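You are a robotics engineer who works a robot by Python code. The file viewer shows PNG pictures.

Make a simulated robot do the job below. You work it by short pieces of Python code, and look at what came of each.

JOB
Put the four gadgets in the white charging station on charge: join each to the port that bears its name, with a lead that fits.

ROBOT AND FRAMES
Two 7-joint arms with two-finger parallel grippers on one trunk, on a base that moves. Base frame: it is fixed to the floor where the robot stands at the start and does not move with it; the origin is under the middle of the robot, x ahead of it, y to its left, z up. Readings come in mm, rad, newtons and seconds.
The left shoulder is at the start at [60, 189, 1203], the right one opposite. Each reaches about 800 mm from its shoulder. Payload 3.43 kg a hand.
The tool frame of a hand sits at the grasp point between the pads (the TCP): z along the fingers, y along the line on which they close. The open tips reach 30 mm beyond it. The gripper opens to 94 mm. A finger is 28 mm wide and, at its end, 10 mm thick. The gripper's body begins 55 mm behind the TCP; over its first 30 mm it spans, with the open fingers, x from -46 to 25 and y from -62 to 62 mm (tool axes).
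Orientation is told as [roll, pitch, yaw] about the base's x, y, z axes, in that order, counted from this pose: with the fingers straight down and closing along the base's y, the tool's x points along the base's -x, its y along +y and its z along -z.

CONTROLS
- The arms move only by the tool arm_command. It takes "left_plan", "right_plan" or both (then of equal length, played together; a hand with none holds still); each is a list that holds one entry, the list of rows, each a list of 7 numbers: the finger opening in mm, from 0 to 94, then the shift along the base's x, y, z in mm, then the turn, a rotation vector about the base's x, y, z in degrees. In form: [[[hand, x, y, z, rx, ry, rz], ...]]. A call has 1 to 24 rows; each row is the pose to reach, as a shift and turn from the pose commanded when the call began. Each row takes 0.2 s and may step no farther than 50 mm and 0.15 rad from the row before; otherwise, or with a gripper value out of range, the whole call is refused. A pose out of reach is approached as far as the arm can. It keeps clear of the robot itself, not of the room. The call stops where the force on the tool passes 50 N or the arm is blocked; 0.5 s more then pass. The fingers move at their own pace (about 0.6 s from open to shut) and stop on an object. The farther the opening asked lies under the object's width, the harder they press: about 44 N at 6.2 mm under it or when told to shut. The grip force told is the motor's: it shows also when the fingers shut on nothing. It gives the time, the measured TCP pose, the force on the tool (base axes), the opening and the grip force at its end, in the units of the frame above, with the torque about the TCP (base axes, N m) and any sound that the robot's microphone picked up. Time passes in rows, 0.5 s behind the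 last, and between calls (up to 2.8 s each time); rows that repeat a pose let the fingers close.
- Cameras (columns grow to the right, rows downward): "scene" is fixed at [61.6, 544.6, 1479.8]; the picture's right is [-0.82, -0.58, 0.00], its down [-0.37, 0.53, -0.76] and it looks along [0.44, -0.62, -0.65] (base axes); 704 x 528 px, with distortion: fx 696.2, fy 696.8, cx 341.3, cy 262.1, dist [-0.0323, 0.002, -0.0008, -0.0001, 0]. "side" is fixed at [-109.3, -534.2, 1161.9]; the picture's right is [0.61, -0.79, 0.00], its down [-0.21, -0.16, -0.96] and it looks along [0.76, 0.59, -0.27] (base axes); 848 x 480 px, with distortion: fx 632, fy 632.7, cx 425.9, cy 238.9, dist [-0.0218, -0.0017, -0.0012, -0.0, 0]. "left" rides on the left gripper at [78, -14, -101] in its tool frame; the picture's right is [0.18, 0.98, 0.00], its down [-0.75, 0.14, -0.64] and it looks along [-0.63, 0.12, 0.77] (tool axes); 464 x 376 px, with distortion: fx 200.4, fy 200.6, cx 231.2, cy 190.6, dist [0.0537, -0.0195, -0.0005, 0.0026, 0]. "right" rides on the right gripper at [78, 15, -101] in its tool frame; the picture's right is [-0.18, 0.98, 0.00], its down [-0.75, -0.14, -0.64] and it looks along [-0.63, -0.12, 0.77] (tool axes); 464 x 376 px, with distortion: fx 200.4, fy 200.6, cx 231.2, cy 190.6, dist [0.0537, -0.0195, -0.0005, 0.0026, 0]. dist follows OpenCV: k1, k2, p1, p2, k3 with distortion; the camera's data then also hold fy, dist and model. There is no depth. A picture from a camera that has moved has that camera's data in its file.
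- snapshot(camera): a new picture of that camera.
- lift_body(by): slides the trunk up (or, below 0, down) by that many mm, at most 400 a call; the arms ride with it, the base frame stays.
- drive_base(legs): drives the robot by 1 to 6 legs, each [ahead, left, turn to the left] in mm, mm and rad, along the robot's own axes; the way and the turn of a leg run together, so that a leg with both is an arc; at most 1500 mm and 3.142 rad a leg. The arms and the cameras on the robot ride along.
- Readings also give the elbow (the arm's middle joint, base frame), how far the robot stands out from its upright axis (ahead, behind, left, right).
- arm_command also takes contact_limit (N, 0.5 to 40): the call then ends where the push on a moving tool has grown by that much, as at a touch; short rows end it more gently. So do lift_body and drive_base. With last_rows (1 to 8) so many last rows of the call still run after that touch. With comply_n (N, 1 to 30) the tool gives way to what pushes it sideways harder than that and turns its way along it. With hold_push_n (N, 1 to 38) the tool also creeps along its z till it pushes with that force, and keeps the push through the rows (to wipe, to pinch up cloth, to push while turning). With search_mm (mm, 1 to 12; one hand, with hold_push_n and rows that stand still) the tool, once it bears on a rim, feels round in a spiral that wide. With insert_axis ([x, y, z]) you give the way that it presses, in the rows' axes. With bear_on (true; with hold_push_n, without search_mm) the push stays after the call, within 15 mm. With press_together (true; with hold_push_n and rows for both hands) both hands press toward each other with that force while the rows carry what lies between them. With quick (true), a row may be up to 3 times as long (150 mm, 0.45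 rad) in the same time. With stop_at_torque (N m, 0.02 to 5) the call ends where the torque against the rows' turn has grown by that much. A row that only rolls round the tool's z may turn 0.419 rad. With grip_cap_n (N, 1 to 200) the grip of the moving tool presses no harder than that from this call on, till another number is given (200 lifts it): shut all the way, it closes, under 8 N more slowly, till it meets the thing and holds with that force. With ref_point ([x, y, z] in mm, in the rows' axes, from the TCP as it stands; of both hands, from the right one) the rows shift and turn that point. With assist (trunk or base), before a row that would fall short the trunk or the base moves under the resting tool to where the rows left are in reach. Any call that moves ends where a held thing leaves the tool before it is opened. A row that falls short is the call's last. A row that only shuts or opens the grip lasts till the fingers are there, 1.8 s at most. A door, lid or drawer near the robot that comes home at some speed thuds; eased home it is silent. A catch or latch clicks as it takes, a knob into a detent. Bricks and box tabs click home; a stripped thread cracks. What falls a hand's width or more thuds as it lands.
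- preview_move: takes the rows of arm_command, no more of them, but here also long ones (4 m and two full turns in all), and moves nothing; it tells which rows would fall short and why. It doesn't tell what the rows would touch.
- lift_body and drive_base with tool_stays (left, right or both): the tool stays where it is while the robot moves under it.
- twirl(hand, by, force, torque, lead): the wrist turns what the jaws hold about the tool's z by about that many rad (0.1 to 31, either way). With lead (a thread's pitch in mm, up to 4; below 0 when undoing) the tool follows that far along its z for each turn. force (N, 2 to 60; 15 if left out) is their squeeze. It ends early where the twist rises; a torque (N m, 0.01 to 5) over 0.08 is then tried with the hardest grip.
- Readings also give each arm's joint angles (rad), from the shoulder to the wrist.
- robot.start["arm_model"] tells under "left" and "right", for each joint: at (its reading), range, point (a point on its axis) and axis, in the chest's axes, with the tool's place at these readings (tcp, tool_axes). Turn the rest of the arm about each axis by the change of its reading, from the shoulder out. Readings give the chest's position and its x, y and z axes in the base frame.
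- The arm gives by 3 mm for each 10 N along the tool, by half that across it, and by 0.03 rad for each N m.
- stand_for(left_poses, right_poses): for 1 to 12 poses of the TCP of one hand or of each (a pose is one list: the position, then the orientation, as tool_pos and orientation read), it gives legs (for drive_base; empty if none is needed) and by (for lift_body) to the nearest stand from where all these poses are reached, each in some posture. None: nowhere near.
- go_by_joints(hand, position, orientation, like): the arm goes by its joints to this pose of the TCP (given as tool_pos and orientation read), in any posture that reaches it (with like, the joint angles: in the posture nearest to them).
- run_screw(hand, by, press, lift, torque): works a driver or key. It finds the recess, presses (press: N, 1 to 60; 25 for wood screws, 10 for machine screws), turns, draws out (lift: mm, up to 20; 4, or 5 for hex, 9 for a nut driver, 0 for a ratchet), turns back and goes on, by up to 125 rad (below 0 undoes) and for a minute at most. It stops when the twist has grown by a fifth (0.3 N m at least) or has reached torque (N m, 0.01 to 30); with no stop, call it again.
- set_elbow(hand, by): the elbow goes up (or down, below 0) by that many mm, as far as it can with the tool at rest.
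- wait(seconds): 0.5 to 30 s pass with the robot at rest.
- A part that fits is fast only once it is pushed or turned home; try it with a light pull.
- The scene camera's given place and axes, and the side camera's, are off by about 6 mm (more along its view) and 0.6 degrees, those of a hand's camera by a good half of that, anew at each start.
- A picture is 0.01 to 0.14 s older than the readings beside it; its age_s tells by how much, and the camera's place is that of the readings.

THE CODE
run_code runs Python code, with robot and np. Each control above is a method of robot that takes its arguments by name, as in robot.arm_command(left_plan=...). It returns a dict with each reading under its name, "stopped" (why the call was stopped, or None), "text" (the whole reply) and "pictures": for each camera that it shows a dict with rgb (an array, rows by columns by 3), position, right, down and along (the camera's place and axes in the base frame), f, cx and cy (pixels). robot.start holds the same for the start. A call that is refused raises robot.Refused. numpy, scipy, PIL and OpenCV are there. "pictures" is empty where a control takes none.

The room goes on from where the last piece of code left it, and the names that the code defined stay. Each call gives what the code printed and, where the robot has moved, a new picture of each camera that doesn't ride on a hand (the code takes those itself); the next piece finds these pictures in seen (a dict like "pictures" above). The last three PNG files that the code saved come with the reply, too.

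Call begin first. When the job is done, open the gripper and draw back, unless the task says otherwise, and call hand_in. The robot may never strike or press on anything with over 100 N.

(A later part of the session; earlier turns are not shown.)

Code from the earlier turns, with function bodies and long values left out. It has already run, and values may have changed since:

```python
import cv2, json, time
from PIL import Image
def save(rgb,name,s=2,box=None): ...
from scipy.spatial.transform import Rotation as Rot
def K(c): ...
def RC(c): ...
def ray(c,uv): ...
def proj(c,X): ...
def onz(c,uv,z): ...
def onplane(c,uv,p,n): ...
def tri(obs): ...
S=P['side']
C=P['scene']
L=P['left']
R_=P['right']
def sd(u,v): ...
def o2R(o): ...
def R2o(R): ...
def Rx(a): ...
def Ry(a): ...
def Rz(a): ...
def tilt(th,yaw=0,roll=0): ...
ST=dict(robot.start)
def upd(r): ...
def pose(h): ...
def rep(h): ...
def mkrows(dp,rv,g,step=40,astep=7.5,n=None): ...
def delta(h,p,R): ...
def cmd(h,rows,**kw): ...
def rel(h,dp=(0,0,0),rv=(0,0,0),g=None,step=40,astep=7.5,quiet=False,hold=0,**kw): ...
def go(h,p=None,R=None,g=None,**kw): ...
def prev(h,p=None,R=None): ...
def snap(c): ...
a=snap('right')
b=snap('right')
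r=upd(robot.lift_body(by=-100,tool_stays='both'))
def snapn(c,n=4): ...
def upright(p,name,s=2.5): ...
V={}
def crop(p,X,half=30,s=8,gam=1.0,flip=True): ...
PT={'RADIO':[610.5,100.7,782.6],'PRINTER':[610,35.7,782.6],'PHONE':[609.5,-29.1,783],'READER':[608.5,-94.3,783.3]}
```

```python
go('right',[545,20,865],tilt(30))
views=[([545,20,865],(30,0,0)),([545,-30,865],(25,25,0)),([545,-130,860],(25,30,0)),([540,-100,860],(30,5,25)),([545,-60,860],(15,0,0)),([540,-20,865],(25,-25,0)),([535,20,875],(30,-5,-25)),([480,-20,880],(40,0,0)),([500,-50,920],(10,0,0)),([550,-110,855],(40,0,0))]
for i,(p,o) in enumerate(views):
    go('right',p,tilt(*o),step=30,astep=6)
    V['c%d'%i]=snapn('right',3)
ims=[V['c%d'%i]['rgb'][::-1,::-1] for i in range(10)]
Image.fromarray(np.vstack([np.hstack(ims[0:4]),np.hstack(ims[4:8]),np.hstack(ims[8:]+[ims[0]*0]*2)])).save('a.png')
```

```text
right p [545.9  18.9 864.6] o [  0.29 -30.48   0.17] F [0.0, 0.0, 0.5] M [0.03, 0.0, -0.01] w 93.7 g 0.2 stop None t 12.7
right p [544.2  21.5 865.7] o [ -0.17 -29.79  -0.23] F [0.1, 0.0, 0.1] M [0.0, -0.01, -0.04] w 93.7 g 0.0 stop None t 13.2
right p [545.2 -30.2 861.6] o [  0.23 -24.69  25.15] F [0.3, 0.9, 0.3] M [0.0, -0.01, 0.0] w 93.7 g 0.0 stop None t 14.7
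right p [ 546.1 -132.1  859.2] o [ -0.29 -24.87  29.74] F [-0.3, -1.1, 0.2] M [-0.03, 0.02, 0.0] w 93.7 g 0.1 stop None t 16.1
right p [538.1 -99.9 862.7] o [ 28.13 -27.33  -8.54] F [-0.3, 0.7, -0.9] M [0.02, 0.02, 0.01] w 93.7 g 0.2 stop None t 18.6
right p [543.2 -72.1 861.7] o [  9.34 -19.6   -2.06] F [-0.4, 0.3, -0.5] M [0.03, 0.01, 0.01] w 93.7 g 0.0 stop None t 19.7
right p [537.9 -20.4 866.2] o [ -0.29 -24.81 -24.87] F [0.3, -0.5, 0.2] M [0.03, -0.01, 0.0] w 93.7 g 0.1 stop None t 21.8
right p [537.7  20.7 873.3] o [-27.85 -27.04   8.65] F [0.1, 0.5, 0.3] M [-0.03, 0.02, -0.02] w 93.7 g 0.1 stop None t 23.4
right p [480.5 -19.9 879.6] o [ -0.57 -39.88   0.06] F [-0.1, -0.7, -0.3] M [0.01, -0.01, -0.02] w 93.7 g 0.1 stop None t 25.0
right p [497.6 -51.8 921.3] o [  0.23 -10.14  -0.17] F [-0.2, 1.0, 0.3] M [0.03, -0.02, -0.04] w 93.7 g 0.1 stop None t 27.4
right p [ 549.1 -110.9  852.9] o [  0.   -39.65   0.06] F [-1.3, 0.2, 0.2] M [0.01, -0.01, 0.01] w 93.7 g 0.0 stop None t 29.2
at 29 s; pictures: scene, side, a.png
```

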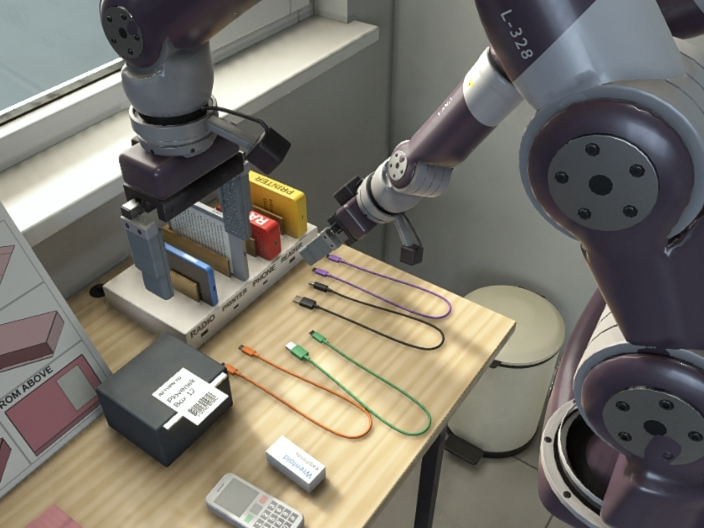

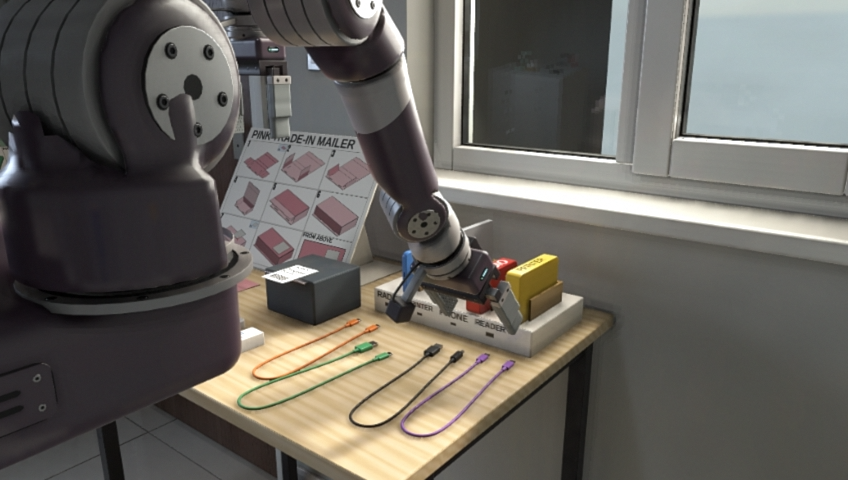

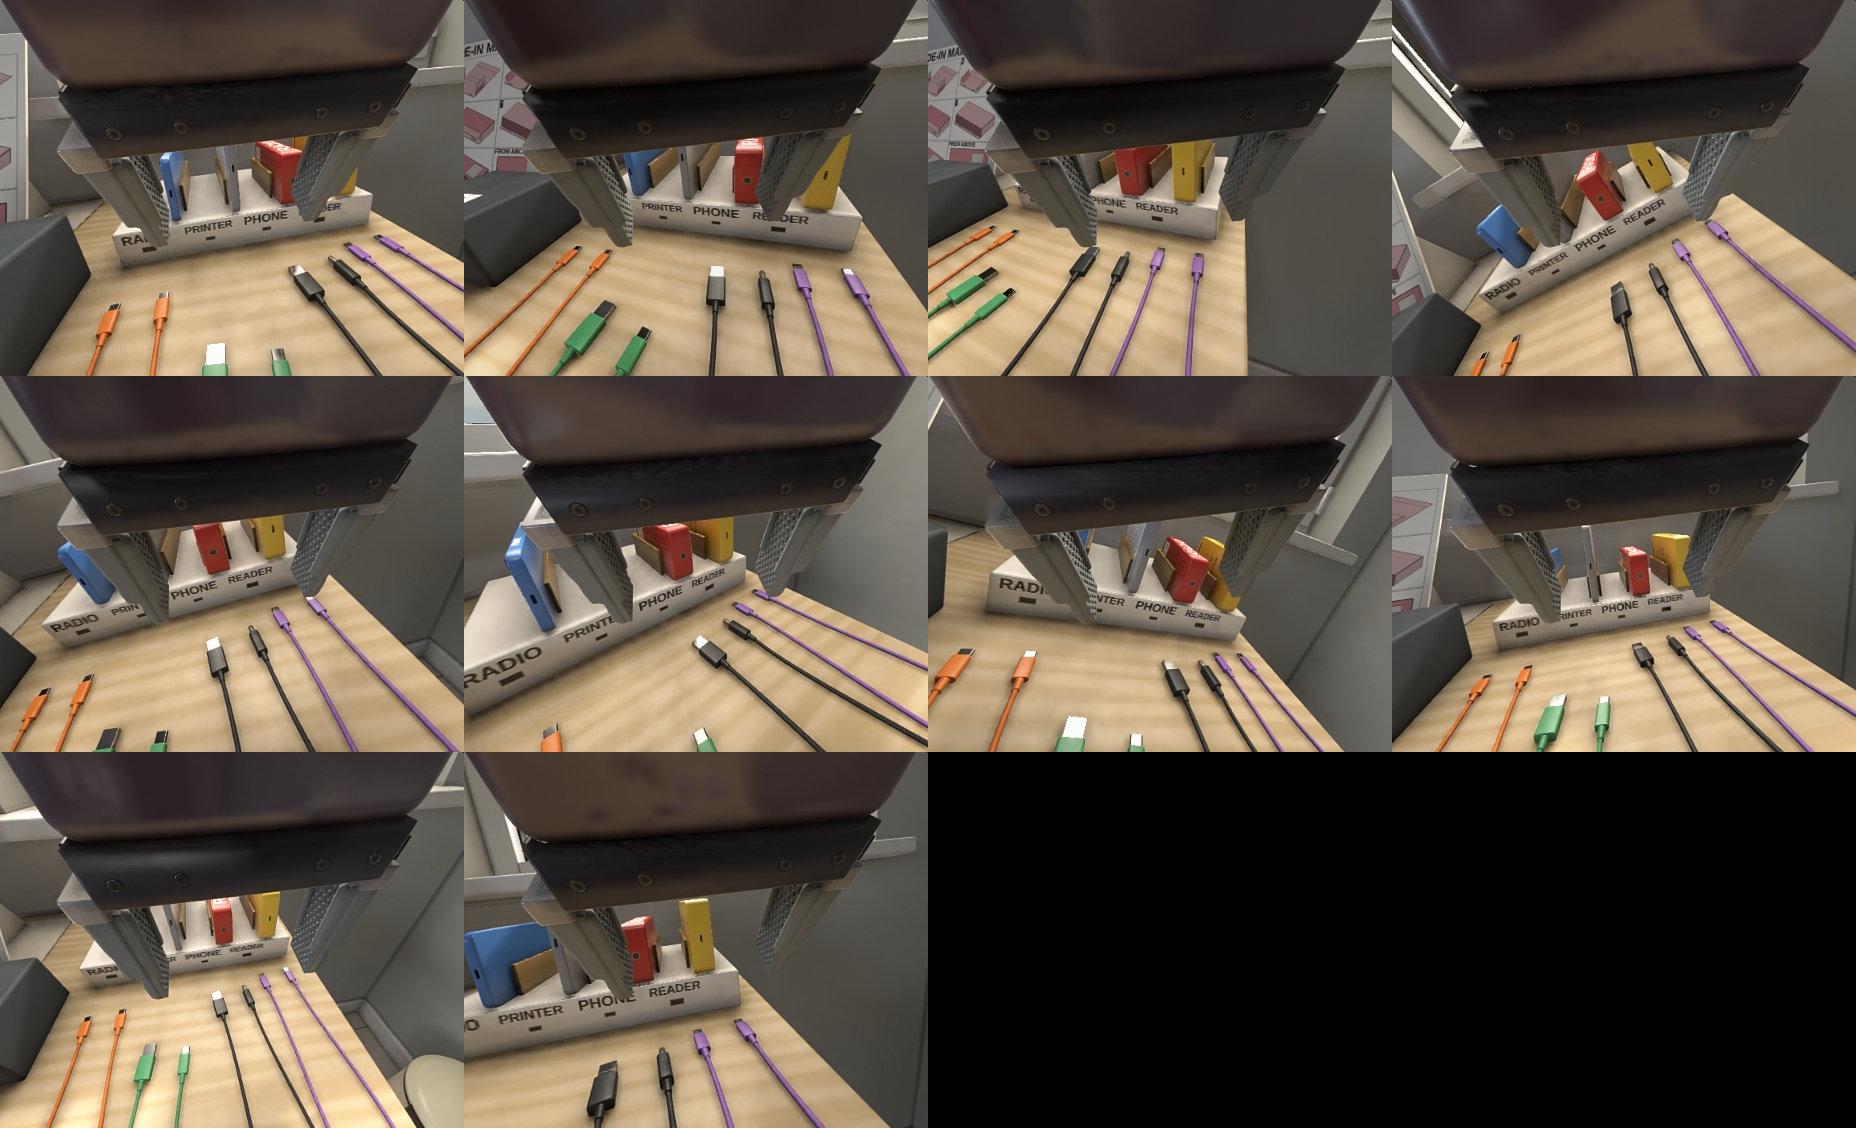

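```python
PT.update({'phone':[613,67.5,840.3],'reader':[612.2,2.8,858.4],'radio':[611,-62,836],'printer':[610.7,-126.8,844.2]})
def rect(p,X,ax1,ax2,half=12,s=8,half2=None):
    half2=half2 or half
    g1=np.arange(-half,half+1e-6,1/s); g2=np.arange(-half2,half2+1e-6,1/s); A,B=np.meshgrid(g1,g2)
    W=np.array(X,float)+A[...,None]*np.array(ax1,float)+B[...,None]*np.array(ax2,float)
    Y=(W.reshape(-1,3)-p['position'])@RC(p)
    x=Y[:,0]/Y[:,2];y=Y[:,1]/Y[:,2];r2=x*x+y*y;k1,k2,p1,p2,k3=p['dist'];f=1+k1*r2+k2*r2*r2
    u=p['f']*(x*f+2*p1*x*y+p2*(r2+2*x*x))+p['cx'];v=p['fy']*(y*f+p1*(r2+2*y*y)+2*p2*x*y)+p['cy']
    bad=(Y[:,2]<1)|(r2>3.5);u[bad]=-99
    return cv2.remap(p['rgb'],u.reshape(A.shape).astype(np.float32),v.reshape(A.shape).astype(np.float32),cv2.INTER_CUBIC)
names=list(PT)
keys=list(V)
rows=[np.hstack([rect(V[k],PT[n],[0,-1,0],[0,0,-1],12,4) for k in keys]) for n in names]
Image.fromarray(np.vstack(rows)).save('a.png'); print(keys,names)
for k in keys[:6]:
    p,R=V[k]['pose']; print(R.T@(V[k]['position']-p), Rot.from_matrix(R.T@RC(V[k])).as_rotvec(degrees=True))
```

```text
['low0', 'low1', 'low2', 'low3', 'c0', 'c1', 'c2', 'c3', 'c4', 'c5', 'c6', 'c7', 'c8', 'c9'] ['RADIO', 'PRINTER', 'PHONE', 'READER', 'phone', 'reader', 'radio', 'printer']
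[  79.     15.18 -100.64] [-29.14 -34.85  95.99]
[  75.99   15.3  -100.95] [-28.96 -34.85  96.14]
[  76.76   15.44 -101.52] [-28.99 -35.04  96.13]
[ 77.28  14.54 -99.8 ] [-29.   -34.68  96.14]
[  77.24   13.83 -100.73] [-29.06 -35.    95.98]
[  76.59   12.22 -102.53] [-28.95 -34.85  96.09]
at 29 s; pictures: a.png
```

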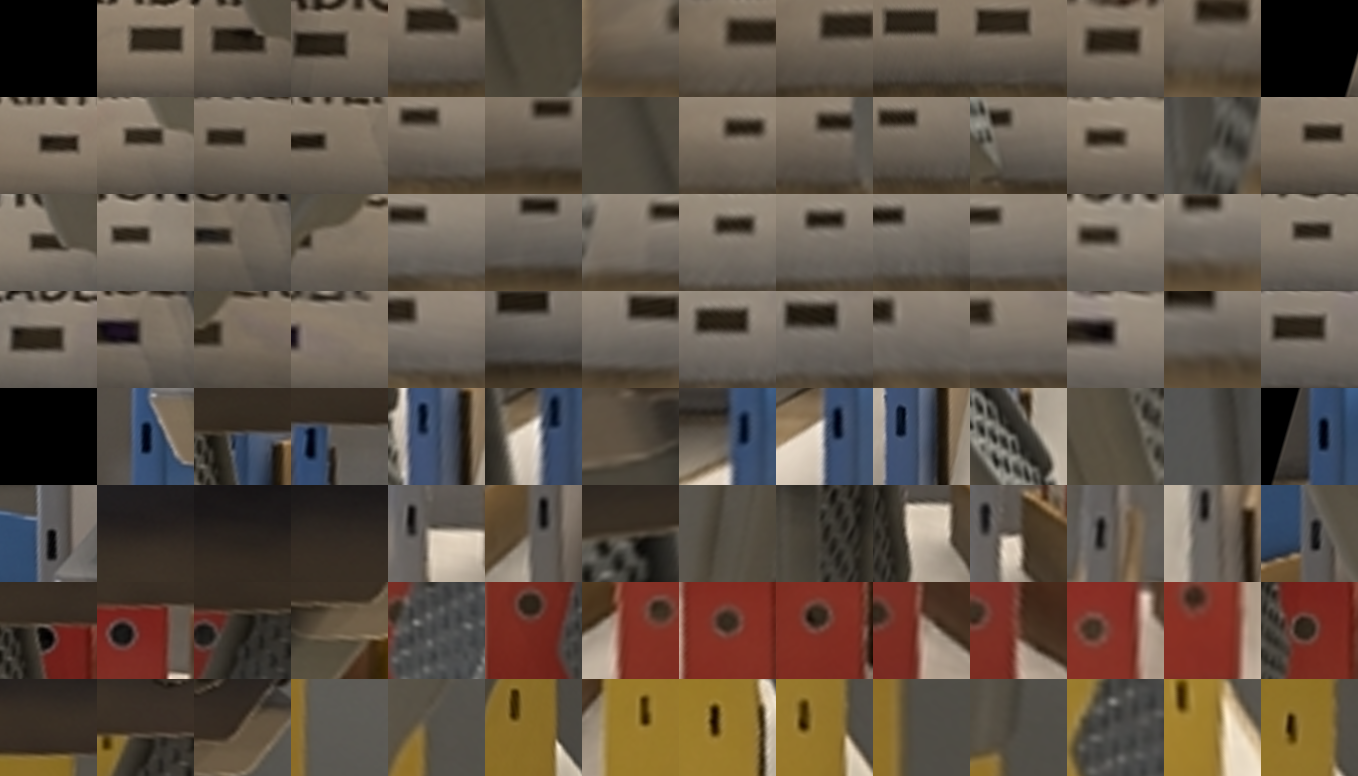

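```python
def chk():
    p=snap('right'); pp,R=pose('right'); print(pp,ST['right_orientation'],ST['right_joint angles'],p['position'],R.T@(p['position']-pp),ST['chest position'],ST['robot x, y, heading'])
chk()
for i in range(3):
    upd(robot.wait(seconds=0.5)); chk()
for d in [3,-3,3,-3,3,-3]:
    rel('right',[0,d,0],quiet=True); chk()
    upd(robot.wait(seconds=0.5)); chk()
print(robot.snapshot(camera='right')['taken'])
import os; print(os.listdir('.'))
```

```text
[ 549.1 -110.9  852.9] [0.0, -0.692, 0.001] [-0.215, 0.328, 1.536, 0.719, -2.3, 0.183, 2.475] [427.  -95.7 881.8] [  75.56   15.32 -100.15] [2.3, 0.3, 1152.0] [-4.2, -2.6, -0.002]
[ 549.3 -110.9  852.9] [-0.002, -0.692, 0.003] [-0.216, 0.328, 1.536, 0.719, -2.299, 0.185, 2.473] [427.1 -95.7 881.7] [  75.68   15.37 -100.15] [2.4, 0.2, 1152.0] [-4.2, -2.6, -0.002]
[ 549.3 -110.9  852.8] [-0.002, -0.692, 0.003] [-0.216, 0.33, 1.536, 0.719, -2.299, 0.185, 2.473] [427.2 -95.7 881.6] [  75.6    15.37 -100.09] [2.4, 0.2, 1152.0] [-4.2, -2.6, -0.002]
[ 549.3 -110.9  852.8] [-0.002, -0.692, 0.003] [-0.216, 0.33, 1.536, 0.719, -2.299, 0.185, 2.473] [427.2 -95.7 881.6] [  75.6    15.37 -100.09] [2.4, 0.2, 1152.0] [-4.2, -2.6, -0.002]
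[ 552.  -106.4  853.5] [-0.003, -0.693, 0.001] [-0.222, 0.337, 1.522, 0.726, -2.288, 0.188, 2.468] [427.6 -93.5 881.9] [  77.55   12.72 -101.35] [2.5, 0.2, 1152.0] [-4.2, -2.6, -0.002]
[ 548.9 -106.9  853.7] [0.005, -0.698, -0.003] [-0.223, 0.328, 1.546, 0.705, -2.299, 0.188, 2.484] [426.3 -93.2 882.7] [  75.32   13.84 -100.97] [2.3, 0.1, 1152.0] [-4.2, -2.6, -0.002]
[ 550.4 -109.6  854. ] [0.005, -0.698, -0.003] [-0.216, 0.321, 1.559, 0.698, -2.306, 0.183, 2.484] [425.2 -96.6 881.7] [  78.15   13.13 -101.65] [2.4, 0.2, 1152.0] [-4.2, -2.6, -0.002]
[ 550.5 -109.6  854. ] [0.005, -0.698, -0.003] [-0.216, 0.321, 1.559, 0.698, -2.306, 0.183, 2.484] [425.3 -96.6 881.7] [  78.15   13.13 -101.65] [2.4, 0.2, 1152.0] [-4.2, -2.6, -0.002]
[ 549.8 -106.3  853.5] [0.003, -0.698, -0.001] [-0.227, 0.33, 1.541, 0.71, -2.29, 0.19, 2.477] [425.9 -90.9 881.3] [  77.07   15.58 -100.89] [2.5, 0.3, 1152.0] [-4.2, -2.6, -0.002]
[ 549.8 -106.5  853.6] [0.005, -0.698, -0.003] [-0.227, 0.33, 1.541, 0.709, -2.292, 0.19, 2.477] [425.9 -91.  881.4] [  77.09   15.63 -100.88] [2.4, 0.2, 1152.0] [-4.2, -2.6, -0.002]
[ 550.6 -109.6  854.5] [0.005, -0.698, -0.003] [-0.218, 0.321, 1.557, 0.698, -2.3, 0.183, 2.48] [427.3 -95.3 881.4] [ 77.21  14.43 -99.81] [2.4, 0.1, 1152.0] [-4.2, -2.6, -0.002]
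[ 550.6 -109.4  854.6] [0.005, -0.698, -0.003] [-0.218, 0.323, 1.555, 0.7, -2.3, 0.185, 2.478] [427.3 -95.1 881.4] [ 77.27  14.43 -99.73] [2.4, 0.2, 1152.0] [-4.2, -2.6, -0.002]
[ 551.2 -105.1  853.7] [0.004, -0.696, -0.002] [-0.227, 0.335, 1.536, 0.709, -2.286, 0.188, 2.471] [427.3 -91.8 881.6] [  77.21   13.46 -100.81] [2.5, 0.3, 1152.0] [-4.2, -2.6, -0.002]
[ 551.4 -105.2  854.1] [0.005, -0.699, -0.002] [-0.225, 0.333, 1.538, 0.707, -2.286, 0.188, 2.471] [427.5 -91.9 881.9] [  76.98   13.56 -100.95] [2.4, 0.2, 1152.0] [-4.2, -2.6, -0.002]
[ 549.8 -107.4  856. ] [0.005, -0.699, -0.002] [-0.22, 0.321, 1.55, 0.705, -2.293, 0.185, 2.473] [427.2 -94.1 882.6] [ 76.75  13.55 -99.2 ] [2.4, 0.1, 1152.0] [-4.2, -2.6, -0.002]
[ 549.7 -107.3  855.7] [0.005, -0.699, -0.002] [-0.22, 0.321, 1.55, 0.705, -2.293, 0.185, 2.473] [427.1 -94.  882.4] [ 76.69  13.55 -99.28] [2.4, 0.2, 1152.0] [-4.2, -2.6, -0.002]

['now.json', '.link', 'r1.png', 'r.png', '.new', 'a.png', '.mark', 'c.png', 's.png', '.shown', 'l.png', 'printed.txt', 'r2.png', 'pics', 'b.png']
at 38 s; pictures: scene, side
```

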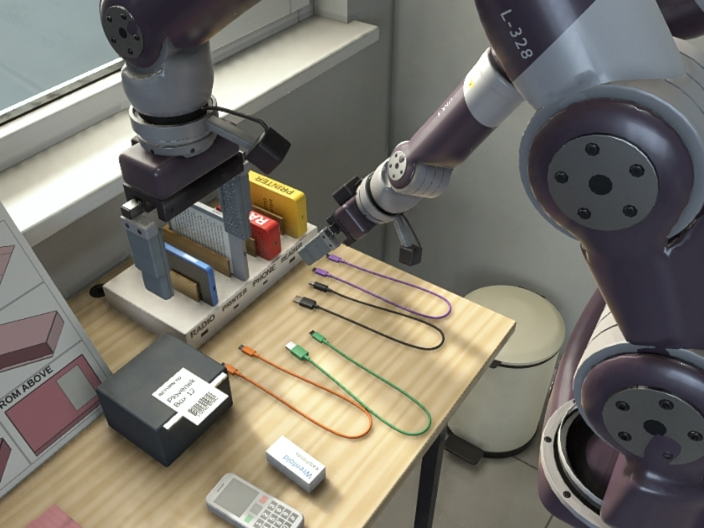

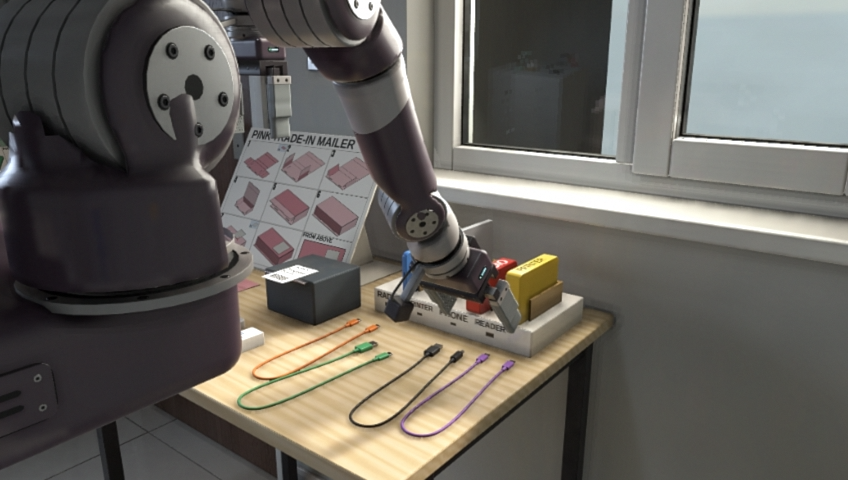

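```python
from scipy import ndimage as ndi
from scipy.optimize import least_squares
SZ={'RADIO':(12.8,5.4),'READER':(12.8,5.4),'PRINTER':(9,3.4),'PHONE':(9,3.4),'phone':(2.6,8.4),'reader':(2.6,8.4),'radio':(5.8,5.8),'printer':(2,7)}
def findport(p,n,X=None,half=14,s=6):
    X=np.array(PT[n] if X is None else X,float)
    im=rect(p,X,[0,-1,0],[0,0,-1],half,s).astype(np.float32)
    g=im.max(2) if n!='radio' else im[...,0]
    w,h=SZ[n]; m=1.6 if n!='radio' else 2.5
    W,H=int((w+2*m)*s)|1,int((h+2*m)*s)|1
    yy,xx=np.mgrid[:H,:W]; xx=(xx-W//2)/s; yy=(yy-H//2)/s
    T=((abs(xx)>w/2)|(abs(yy)>h/2)) if n!='radio' else (np.hypot(xx,yy)>3.2)
    T=cv2.GaussianBlur(T.astype(np.float32),(0,0),0.4*s)
    r=cv2.matchTemplate(g,T,cv2.TM_CCOEFF_NORMED)
    j,i=np.unravel_index(r.argmax(),r.shape); sc=r[j,i]
    if not(0<j<r.shape[0]-1 and 0<i<r.shape[1]-1): return None,0
    di=0.5*(r[j,i-1]-r[j,i+1])/(r[j,i-1]-2*sc+r[j,i+1]); dj=0.5*(r[j-1,i]-r[j+1,i])/(r[j-1,i]-2*sc+r[j+1,i])
    a=(i+di+W//2)/s-half; b=(j+dj+H//2)/s-half
    return proj(p,X+np.array([0,-a,-b])),sc
OB={}
for it in range(2):
    for n in names:
        obs=[]
        for k in keys:
            uv,sc=findport(V[k],n,half=18 if it==0 else 12)
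            OB.pop((k,n),None)
            if sc>0.88: obs.append((V[k],uv)); OB[k,n]=uv
        X,res=tri(obs); PT[n]=X
        if it: print(n,X,len(obs),res)
rows=[np.hstack([rect(V[k],PT[n],[0,-1,0],[0,0,-1],12,4)//(1 if (k,n) in OB else 3) for k in keys]) for n in names]
Image.fromarray(np.vstack(rows)).save('a.png')
```

```text
RADIO [622.61 106.99 779.61] 10 [[-1.7, -0.6], [-0.3, -0.6], [0.0, 0.8], [0.4, -1.4], [0.1, 0.7], [1.2, 0.6], [-1.4, 0.9], [-0.0, -1.5], [0.6, 0.7], [0.6, -0.1]]
PRINTER [622.36  40.76 779.51] 11 [[-3.0, 1.6], [-1.1, -0.6], [-0.0, -0.6], [0.1, 0.8], [0.3, -1.4], [1.6, -1.7], [0.1, 0.6], [0.9, 0.6], [-1.0, 0.6], [0.5, 0.6], [-0.2, 0.4]]
PHONE [623.52 -25.81 779.11] 12 [[-1.4, -0.4], [0.0, -0.4], [0.3, -0.9], [1.4, -1.5], [0.9, -0.4], [-0.4, 1.2], [0.6, 1.2], [-0.5, 0.9], [0.5, -0.8], [0.2, 0.8], [0.0, 0.2], [-1.0, 0.8]]
READER [623.24 -92.19 778.94] 13 [[-1.5, 1.2], [-0.9, -0.5], [0.5, 0.7], [0.2, -1.0], [1.8, -1.7], [1.0, -0.5], [-0.4, 1.0], [0.7, 1.0], [-0.3, 0.5], [0.7, -0.8], [0.3, 0.6], [-0.0, 0.0], [-0.8, 0.6]]
phone [625.49  73.96 838.66] 8 [[-1.8, -0.9], [0.4, 1.1], [0.5, -1.3], [1.4, -1.8], [-0.2, 1.0], [1.0, 0.9], [-1.3, 1.0], [-0.7, 0.8]]
reader [624.7    7.31 857.32] 7 [[-3.2, 1.4], [0.1, -0.7], [1.8, -1.7], [0.2, -1.3], [0.3, 1.0], [0.1, 0.3], [-0.3, 1.1]]
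radio [625.26 -59.11 833.61] 11 [[-1.2, -0.6], [0.3, -0.5], [1.7, -1.9], [1.1, -0.4], [-0.4, 1.1], [0.5, 1.2], [-0.4, 0.6], [0.7, -0.9], [0.1, 0.9], [-0.0, 0.3], [-0.9, 0.7]]
printer [ 625.84 -125.59  841.11] 8 [[0.5, 0.7], [2.4, -2.5], [0.8, -0.7], [-0.8, 0.9], [0.6, 1.1], [-0.1, 0.2], [-0.2, 0.2], [-1.1, 0.2]]
at 38 s; pictures: a.png
```

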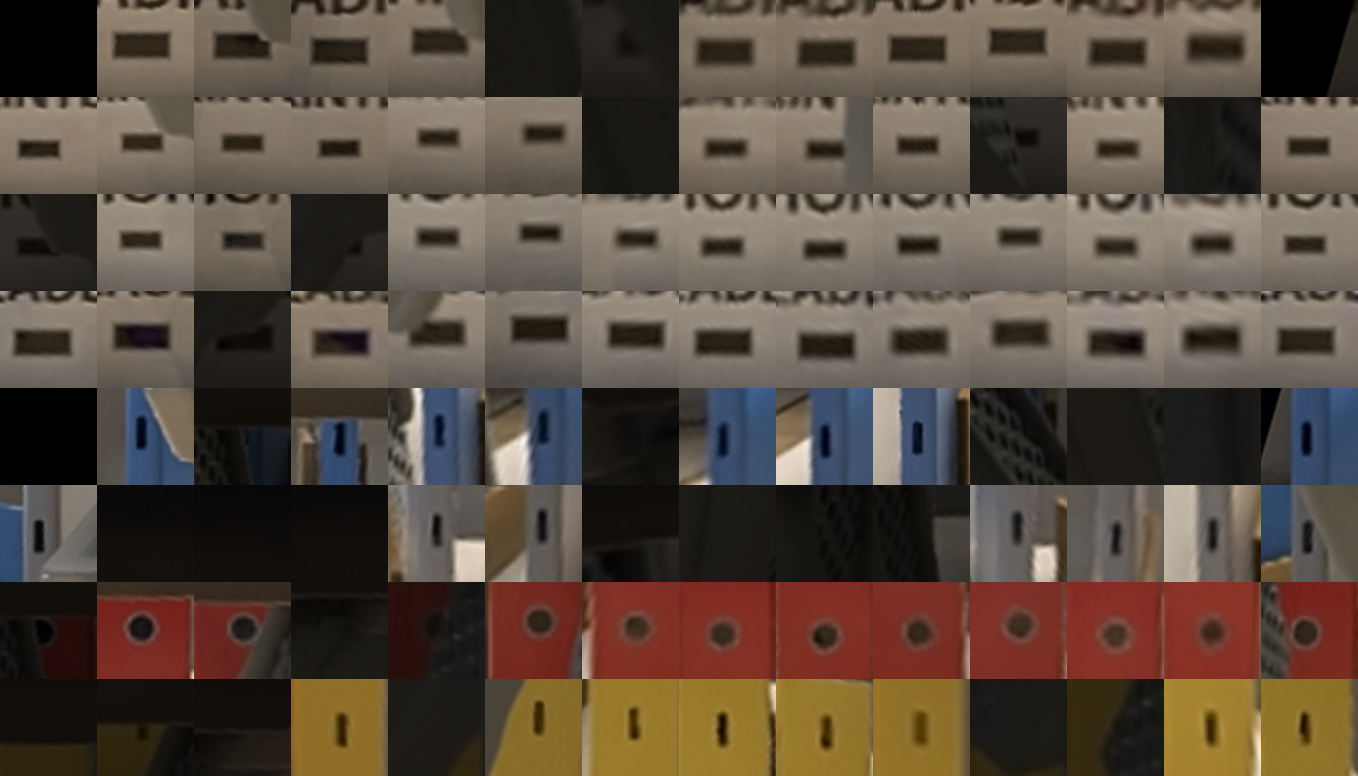

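```python
for k in [('c0','RADIO'),('low2','RADIO'),('low3','phone'),('c0','READER'),('c4','PRINTER'),('low1','READER'),('low3','READER'),('c7','READER'),('c1','phone')]: OB.pop(k,None)
def nominal(ps):
    t=np.mean([p['pose'][1].T@(p['position']-p['pose'][0]) for p in ps],0)
    Rm=Rot.from_matrix([p['pose'][1].T@RC(p) for p in ps]).mean().as_matrix(); return t,Rm
tn,Rn=nominal(list(V.values())); print(tn,Rn.T)
print(np.std([p['pose'][1].T@(p['position']-p['pose'][0]) for p in V.values()],0),np.std([Rot.from_matrix(Rn.T@p['pose'][1].T@RC(p)).as_rotvec(degrees=True) for p in V.values()],0))
NOM={'right':(np.array([78.,15,-101])*0.5+0.5*tn,Rn)}
def toolfused(p,h):
    tn,Rn=NOM[h]; p1,R1=p['pose']; R2=p.get('R_raw',RC(p))@Rn.T
    R=Rot.from_matrix([R1,R2]).mean().as_matrix()
    p2=p.get('p_raw',p['position'])-R@tn
    return (p1+p2)/2,R
def mkcam(p,pos,R):
    q=dict(p); q.setdefault('R_raw',RC(p)); q.setdefault('p_raw',p['position']); q['position']=pos; q['right'],q['down'],q['along']=R.T; return q
def rv2(v): return Rot.from_rotvec(v,degrees=True).as_matrix()
def BA(V,OB,h,PT,fixpts=False,freef=False):
    keys=[k for k in V if any(o[0]==k for o in OB)]; names=sorted({o[1] for o in OB})
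    TF={k:toolfused(V[k],h) for k in keys}; tn,Rn=NOM[h]
    def unpack(x):
        he=(tn+x[:3],Rn@rv2(x[3:6])); pts={n:np.array(PT[n])+x[7+3*i:10+3*i] for i,n in enumerate(names)}
        o=7+3*len(names); cams={}
        for i,k in enumerate(keys):
            d=x[o+6*i:o+6*i+6]; p,R=TF[k]; R=rv2(d[3:])@R; p=p+d[:3]
            cams[k]=mkcam(V[k],p+R@he[0],R@he[1]); cams[k]['tool']=(p,R); cams[k]['f']=200.4*(1+x[6]/100); cams[k]['fy']=200.6*(1+x[6]/100)
        return he,pts,cams
    def f(x):
        he,pts,cams=unpack(x); o=7+3*len(names)
        r=[(proj(cams[k],pts[n])-uv)/0.2 for (k,n),uv in OB.items()]
        d=x[o:].reshape(-1,6)
        return np.concatenate(r+[(d[:,:3]/0.6).ravel(),(d[:,3:]/0.15).ravel(),x[:3]/2.5,x[3:6]/0.3,[x[6]/(0.7 if freef else 0.001)],x[7:o]/(0.1 if fixpts else 100)])
    s=least_squares(f,np.zeros(7+3*len(names)+6*len(keys)),loss='soft_l1',f_scale=2)
    cov=np.linalg.inv(s.jac.T@s.jac); sd_=np.sqrt(np.diag(cov))
    print('he',s.x[:7],'sd',sd_[:7],'rms px',np.sqrt(np.mean((s.fun[:2*len(OB)]*0.2)**2)),'pose dev',s.x[7+3*len(names):].reshape(-1,6).std(0))
    return unpack(s.x)
he,pts,cams=BA(V,OB,'right',PT,freef=True)
for n in names: print(n,pts[n])
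he,pts,cams=BA(V,OB,'right',PT)
for n in names: print(n,pts[n])
```

```text
[  76.84   14.82 -100.55] [[-0.18  0.98  0.  ]
 [-0.75 -0.14 -0.64]
 [-0.63 -0.12  0.77]]
[0.86 1.06 1.16] [0.08 0.08 0.05]
he [-2.03  1.42  2.08 -0.08  0.08  0.1  -0.17] sd [1.02 0.85 1.06 0.15 0.14 0.15 0.39] rms px 0.041470509529474064 pose dev [0.22 0.26 0.32 0.03 0.04 0.04]
RADIO [624.44 108.53 779.92]
PRINTER [624.43  42.42 779.66]
PHONE [624.57 -23.72 779.35]
READER [624.57 -89.96 779.  ]
phone [626.64  75.27 838.92]
reader [626.77   9.17 856.76]
radio [626.5  -57.03 833.47]
printer [ 626.6  -123.15  841.28]
he [-1.85  1.48  1.91 -0.07  0.08  0.1  -0.  ] sd [0.93 0.84 0.98 0.15 0.14 0.15 0.  ] rms px 0.04197271380724611 pose dev [0.23 0.26 0.32 0.03 0.04 0.05]
RADIO [624.45 108.51 779.86]
PRINTER [624.41  42.41 779.61]
PHONE [624.55 -23.7  779.31]
READER [624.56 -89.91 778.95]
phone [626.64  75.28 838.84]
reader [626.74   9.18 856.69]
radio [626.48 -57.   833.41]
printer [ 626.6  -123.09  841.21]
at 38 s; pictures: none, as the robot has not moved
```

```python
HE={'right':he}; PT.update(pts); V.update(cams)
def cal(p,h):
    tp,R=toolfused(p,h); q=mkcam(p,tp+R@HE[h][0],R@HE[h][1]); q['tool']=(tp,R); return q
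def look(h,n=3): return cal(snapn(h,n),h)
def grid(im,X,half,half2,s,ax1,ax2,st=10,lab=(1,0)):
    im=im.copy()
    for a in np.arange(-(half//st)*st,half+1e-6,st):
        u=int(round((a+half)*s)); val=(np.array(X)+a*np.array(ax1))[lab[0]]
        cv2.line(im,(u,0),(u,8),(0,0,255),1); cv2.putText(im,'%.0f'%val,(u-12,20),0,0.4,(0,0,255),1)
    for b in np.arange(-(half2//st)*st,half2+1e-6,st):
        v=int(round((b+half2)*s)); val=(np.array(X)+b*np.array(ax2))[lab[1]]
        cv2.line(im,(0,v),(8,v),(0,0,255),1); cv2.putText(im,'%.0f'%val,(10,v+4),0,0.4,(0,0,255),1)
    for a in np.arange(-(half//st)*st,half+1e-6,st):
        for b in np.arange(-(half2//st)*st,half2+1e-6,st):
            cv2.circle(im,(int(round((a+half)*s)),int(round((b+half2)*s))),1,(0,0,255),-1)
    return im
def top(p,X,half=40,half2=None,s=6,st=10):
    half2=half2 or half
    return grid(rect(p,X,[0,-1,0],[-1,0,0],half,s,half2),X,half,half2,s,[0,-1,0],[-1,0,0],st,(1,0))
Image.fromarray(np.vstack([top(V[k],[560,-10,763],170,70,4) for k in ['c8','c1']])).save('a.png')
Image.fromarray(np.vstack([top(V[k],[580,-100,763],70,30,9) for k in ['c2','c9']])).save('b.png')
```

```text
at 38 s; pictures: a.png, b.png
```

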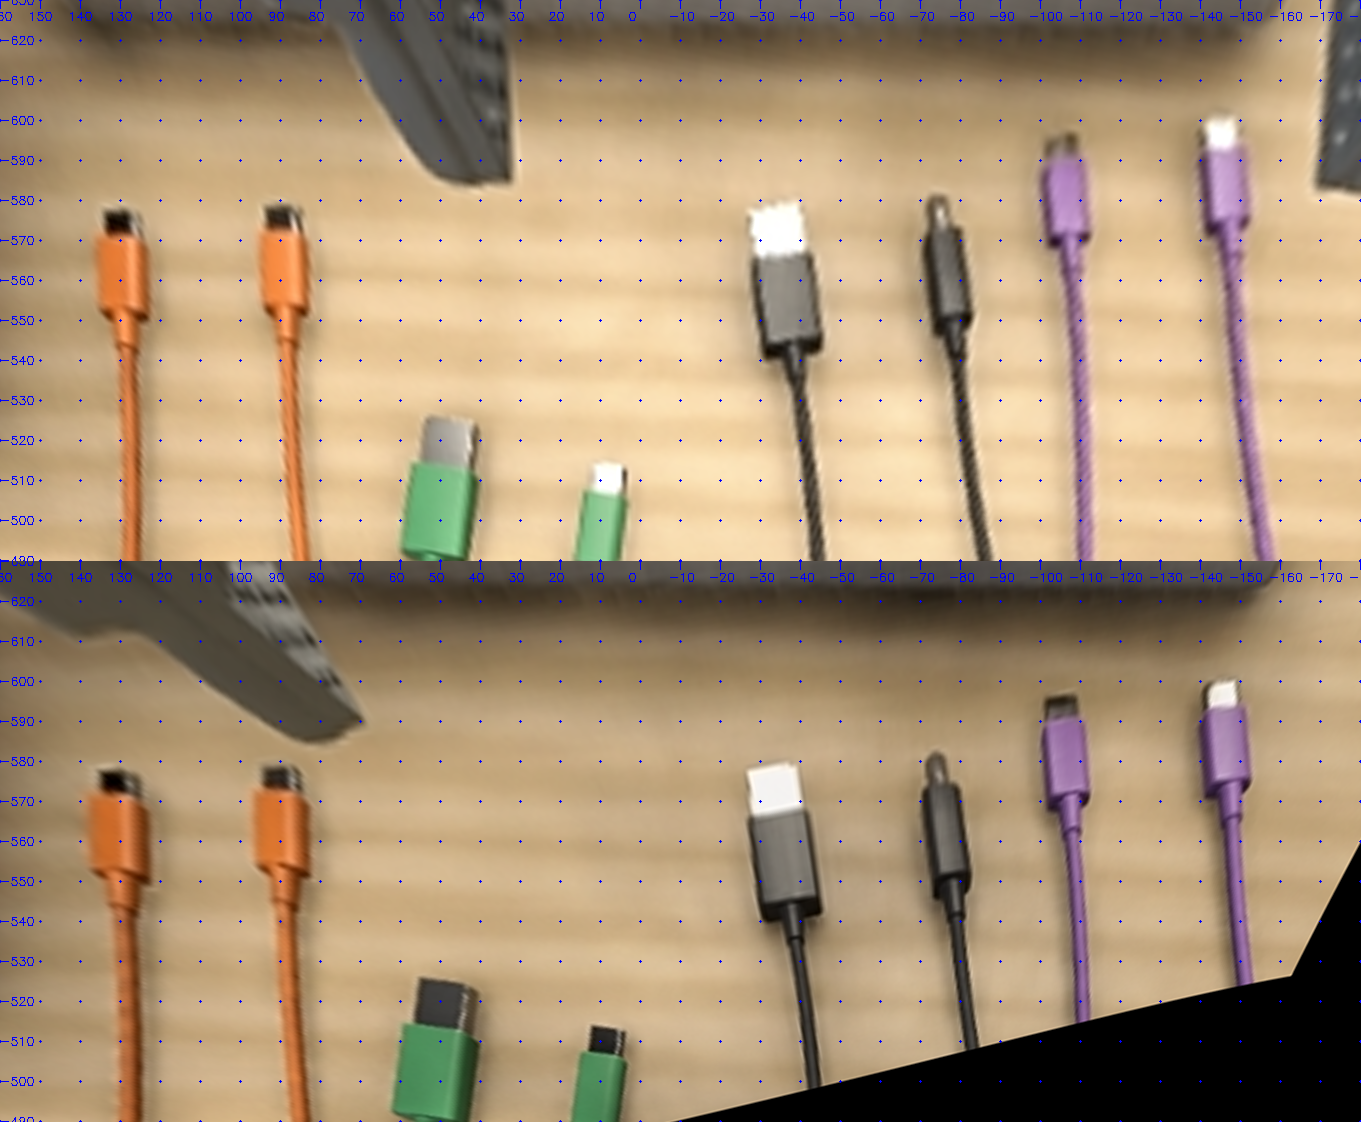

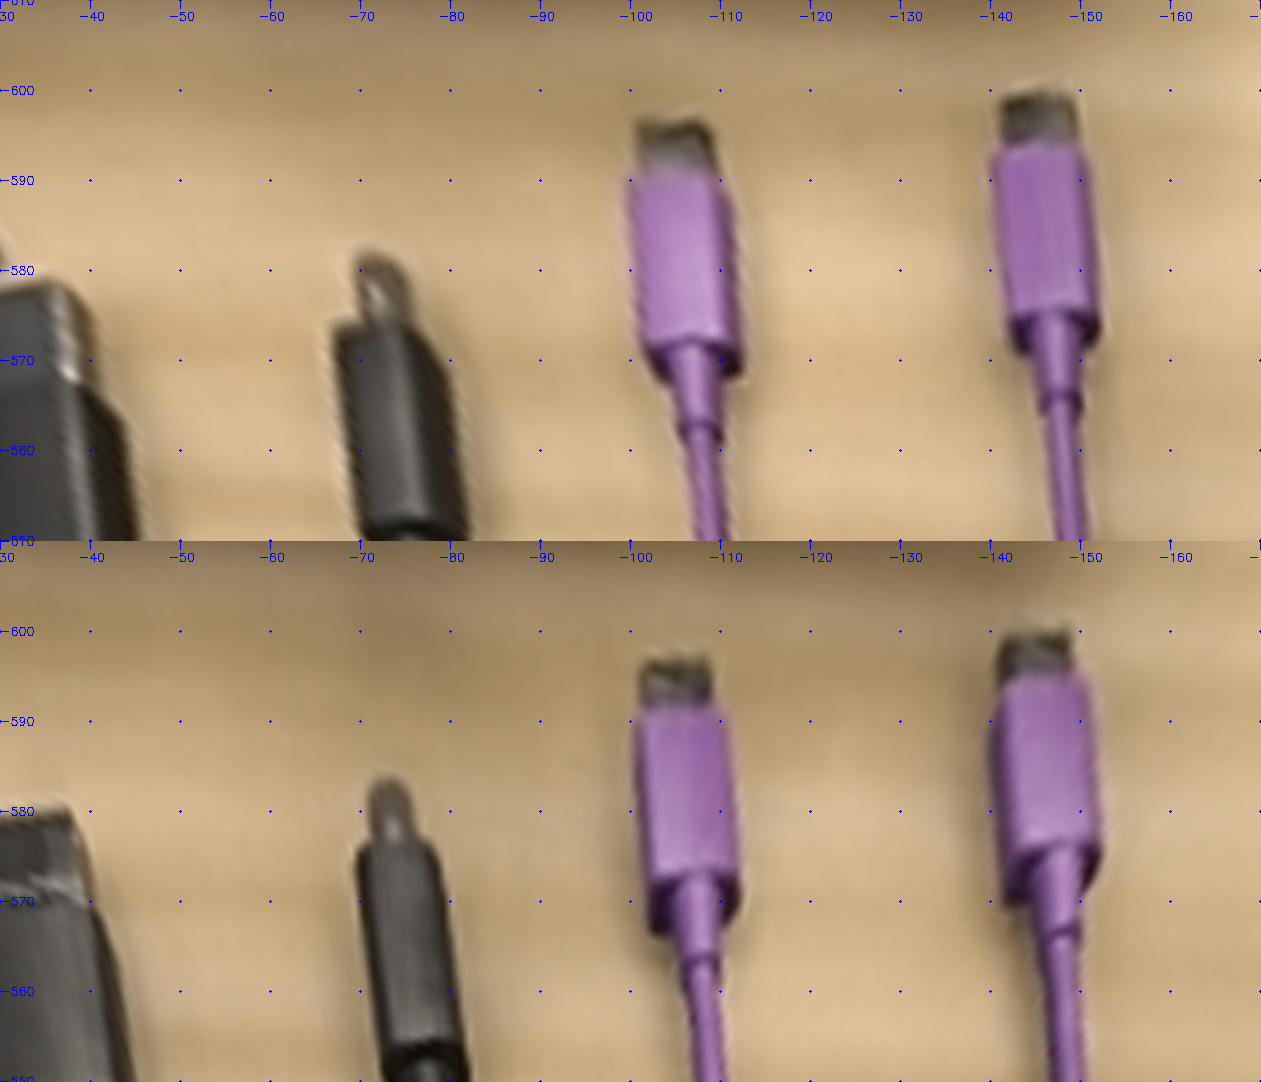

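```python
def stack(n,half=10,s=16):
    ims=[rect(V[k],PT[n],[0,-1,0],[0,0,-1],half,s).astype(float) for k in keys if (k,n) in OB and np.linalg.norm(V[k]['position']-PT[n])<250]
    return np.mean(ims,0).astype(np.uint8)
im=np.vstack([np.hstack([grid(stack(n),[0,0,0],10,10,16,[0,-1,0],[0,0,-1],5,(1,2)) for n in names[i:i+4]]) for i in (0,4)])
Image.fromarray((255*(im/255.)**0.7).astype(np.uint8)).save('a.png')
Image.fromarray(np.hstack([grid(rect(V[k],[625,0,820],[0,-1,0],[0,0,-1],170,4,100),[625,0,820],170,100,4,[0,-1,0],[0,0,-1],10,(1,2)) for k in ['c7']])).save('b.png')
```

```text
at 38 s; pictures: a.png, b.png
```

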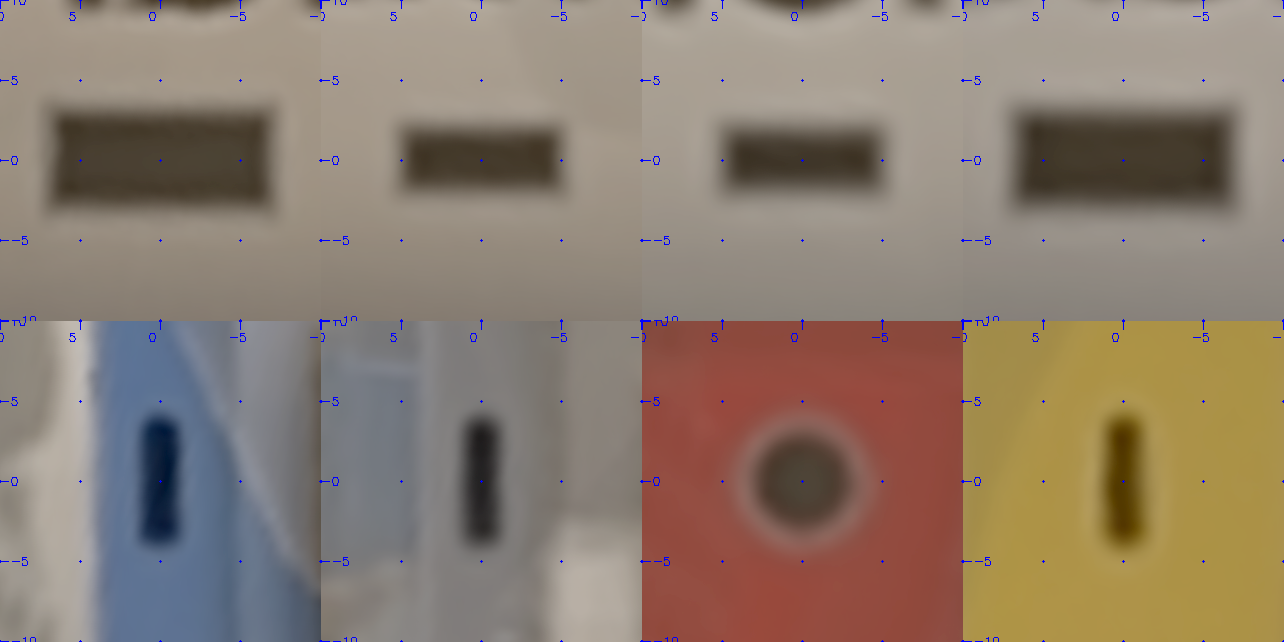

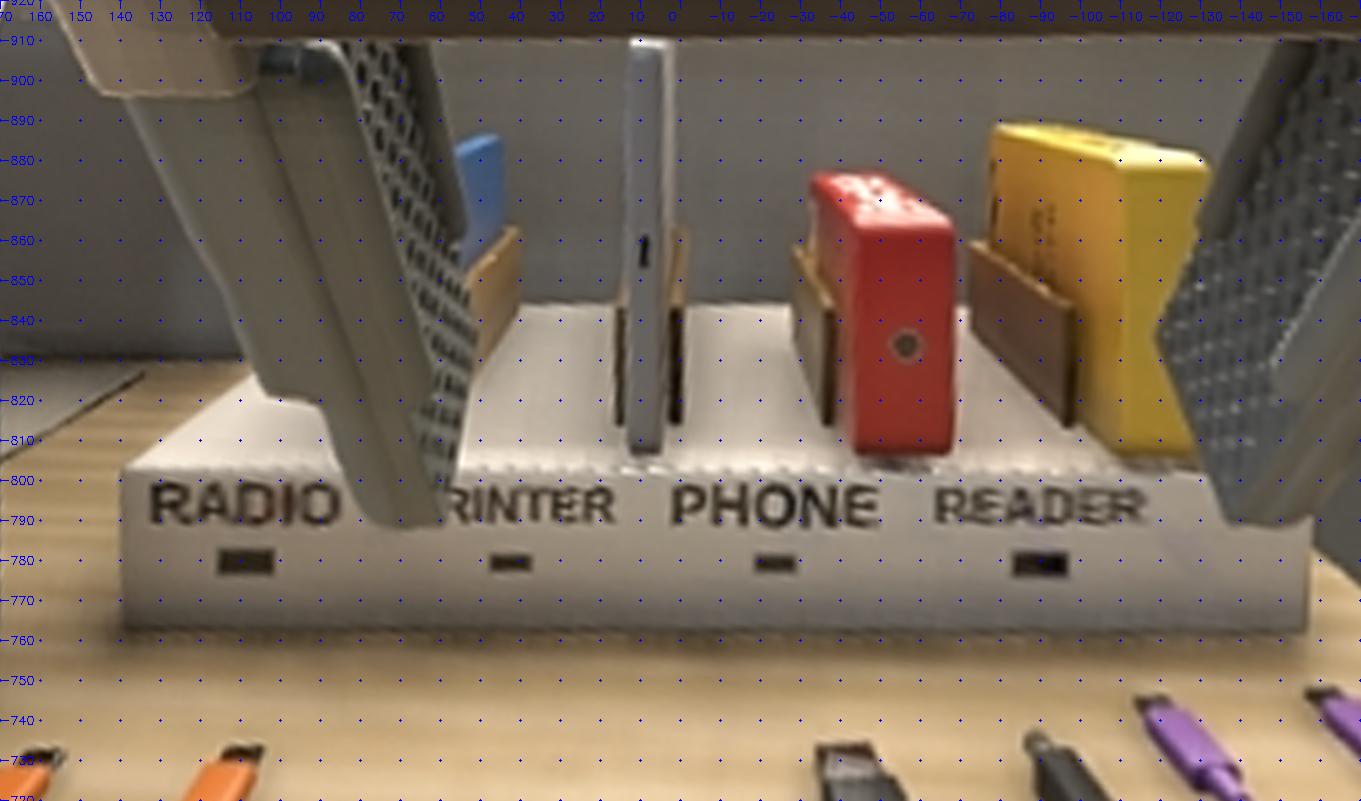

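```python
print('wall',onz(R_,(65,0),0),onz(R_,(155,155),0),onz(R_,(225,150),0))
print('box top near-right',tri([(S,(311,284)),(C,(231,375)),(L,(402/2,192/2)),(R_,(826/2,325/2))]))
print('box top far-right',tri([(S,(361,265)),(C,(165,334)),(L,(387/2,321/2)),(R_,(796/2,402/2))]))
print('box top near-left',tri([(S,(265,276)),(C,(166,438)),(L,(519/2,212/2))]))
go('right',[480,-120,900],tilt(20))
p=np.array([330,330,1130.]); d=p+[0,0,30]-C['position']; d/=np.linalg.norm(d); print(d)
prev('left',p,tilt(0))
```

```text
wall [  52.38 -821.9     0.  ] [ 811.04 -765.52    0.  ] [ 859.28 -299.48    0.  ]
box top near-right (array([501.94, 166.71, 834.48]), [[-4.3, 1.9], [-5.7, -6.0], [-5.0, 5.0], [2.1, -7.0]])
box top far-right (array([615.4 , 167.11, 837.27]), [[-3.2, 1.0], [-5.5, -5.1], [-1.4, -1.1], [-1.6, -1.6]])
box top near-left (array([497.19, 273.73, 825.42]), [[-4.9, 2.3], [-1.0, -3.1], [-2.1, 2.4]])
right p [ 480.2 -120.7  898.5] o [ -0.29 -20.17   0.11] F [0.0, -0.2, 0.3] M [-0.02, 0.02, 0.0] w 93.7 g 0.1 stop None t 38.9
[ 0.57 -0.46 -0.68]
every row is in reach
at 39 s; pictures: scene, side
```

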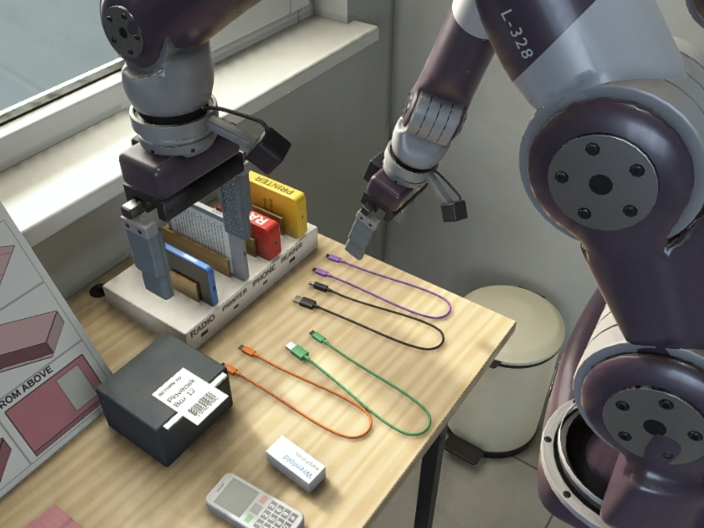

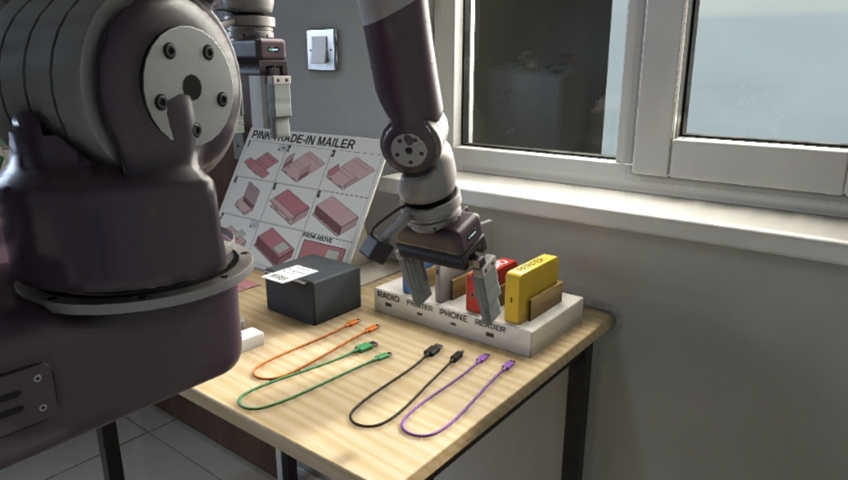

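```python
_rel=rel
def rel(h,*a,**kw):
    r=_rel(h,*a,**kw)
    ex=[l for l in r['text'].split('\n') if not any(l.startswith(k) for k in ('clock','left_','right_','trunk travel','robot x','stands out','chest'))]
    if ex: print('  >>',ex)
    return r
go('right',[420,-200,1000],tilt(0,-20),g=10)
p=np.array([280,-330,1020.]); d=p+[0,0,20]-S['position']; d/=np.linalg.norm(d)
y=d; z=np.array([0,0,-1.]); z-=y*(z@y); z/=np.linalg.norm(z); Rg=np.array([np.cross(y,z),y,z]).T
r=prev('right',p,Rg)
if 'every row' in r['text']:
    go('right',p,Rg)
    s1=snapn('side'); pp,RR=pose('right')
    im=rect(s1,pp+RR@[0,-15,-60],RR[:,0],RR[:,2],110,4.5,110)
    Image.fromarray(grid((255*(im/255.)**0.6).astype(np.uint8),[0,0,-60],110,110,4.5,[1,0,0],[0,0,1],10,(0,2))).save('a.png')
```

```text
right p [ 418.2 -201.   998.6] o [  0.4    0.29 -19.88] F [0.2, -0.1, -0.7] M [0.02, 0.01, 0.01] w 9.9 g 0.0 stop None t 41.0
  >> ["right joints allow a turn about the tool's z of: [2.618, -3.316]"]
every row is in reach
right p [ 284.4 -329.  1022.4] o [-15.87   0.06 -62.45] F [-0.9, -0.3, 0.1] M [0.05, -0.01, 0.0] w 9.9 g 0.0 stop None t 42.9
  >> ["right joints allow a turn about the tool's z of: [1.92, -3.84]"]
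at 43 s; pictures: scene, side, a.png
```

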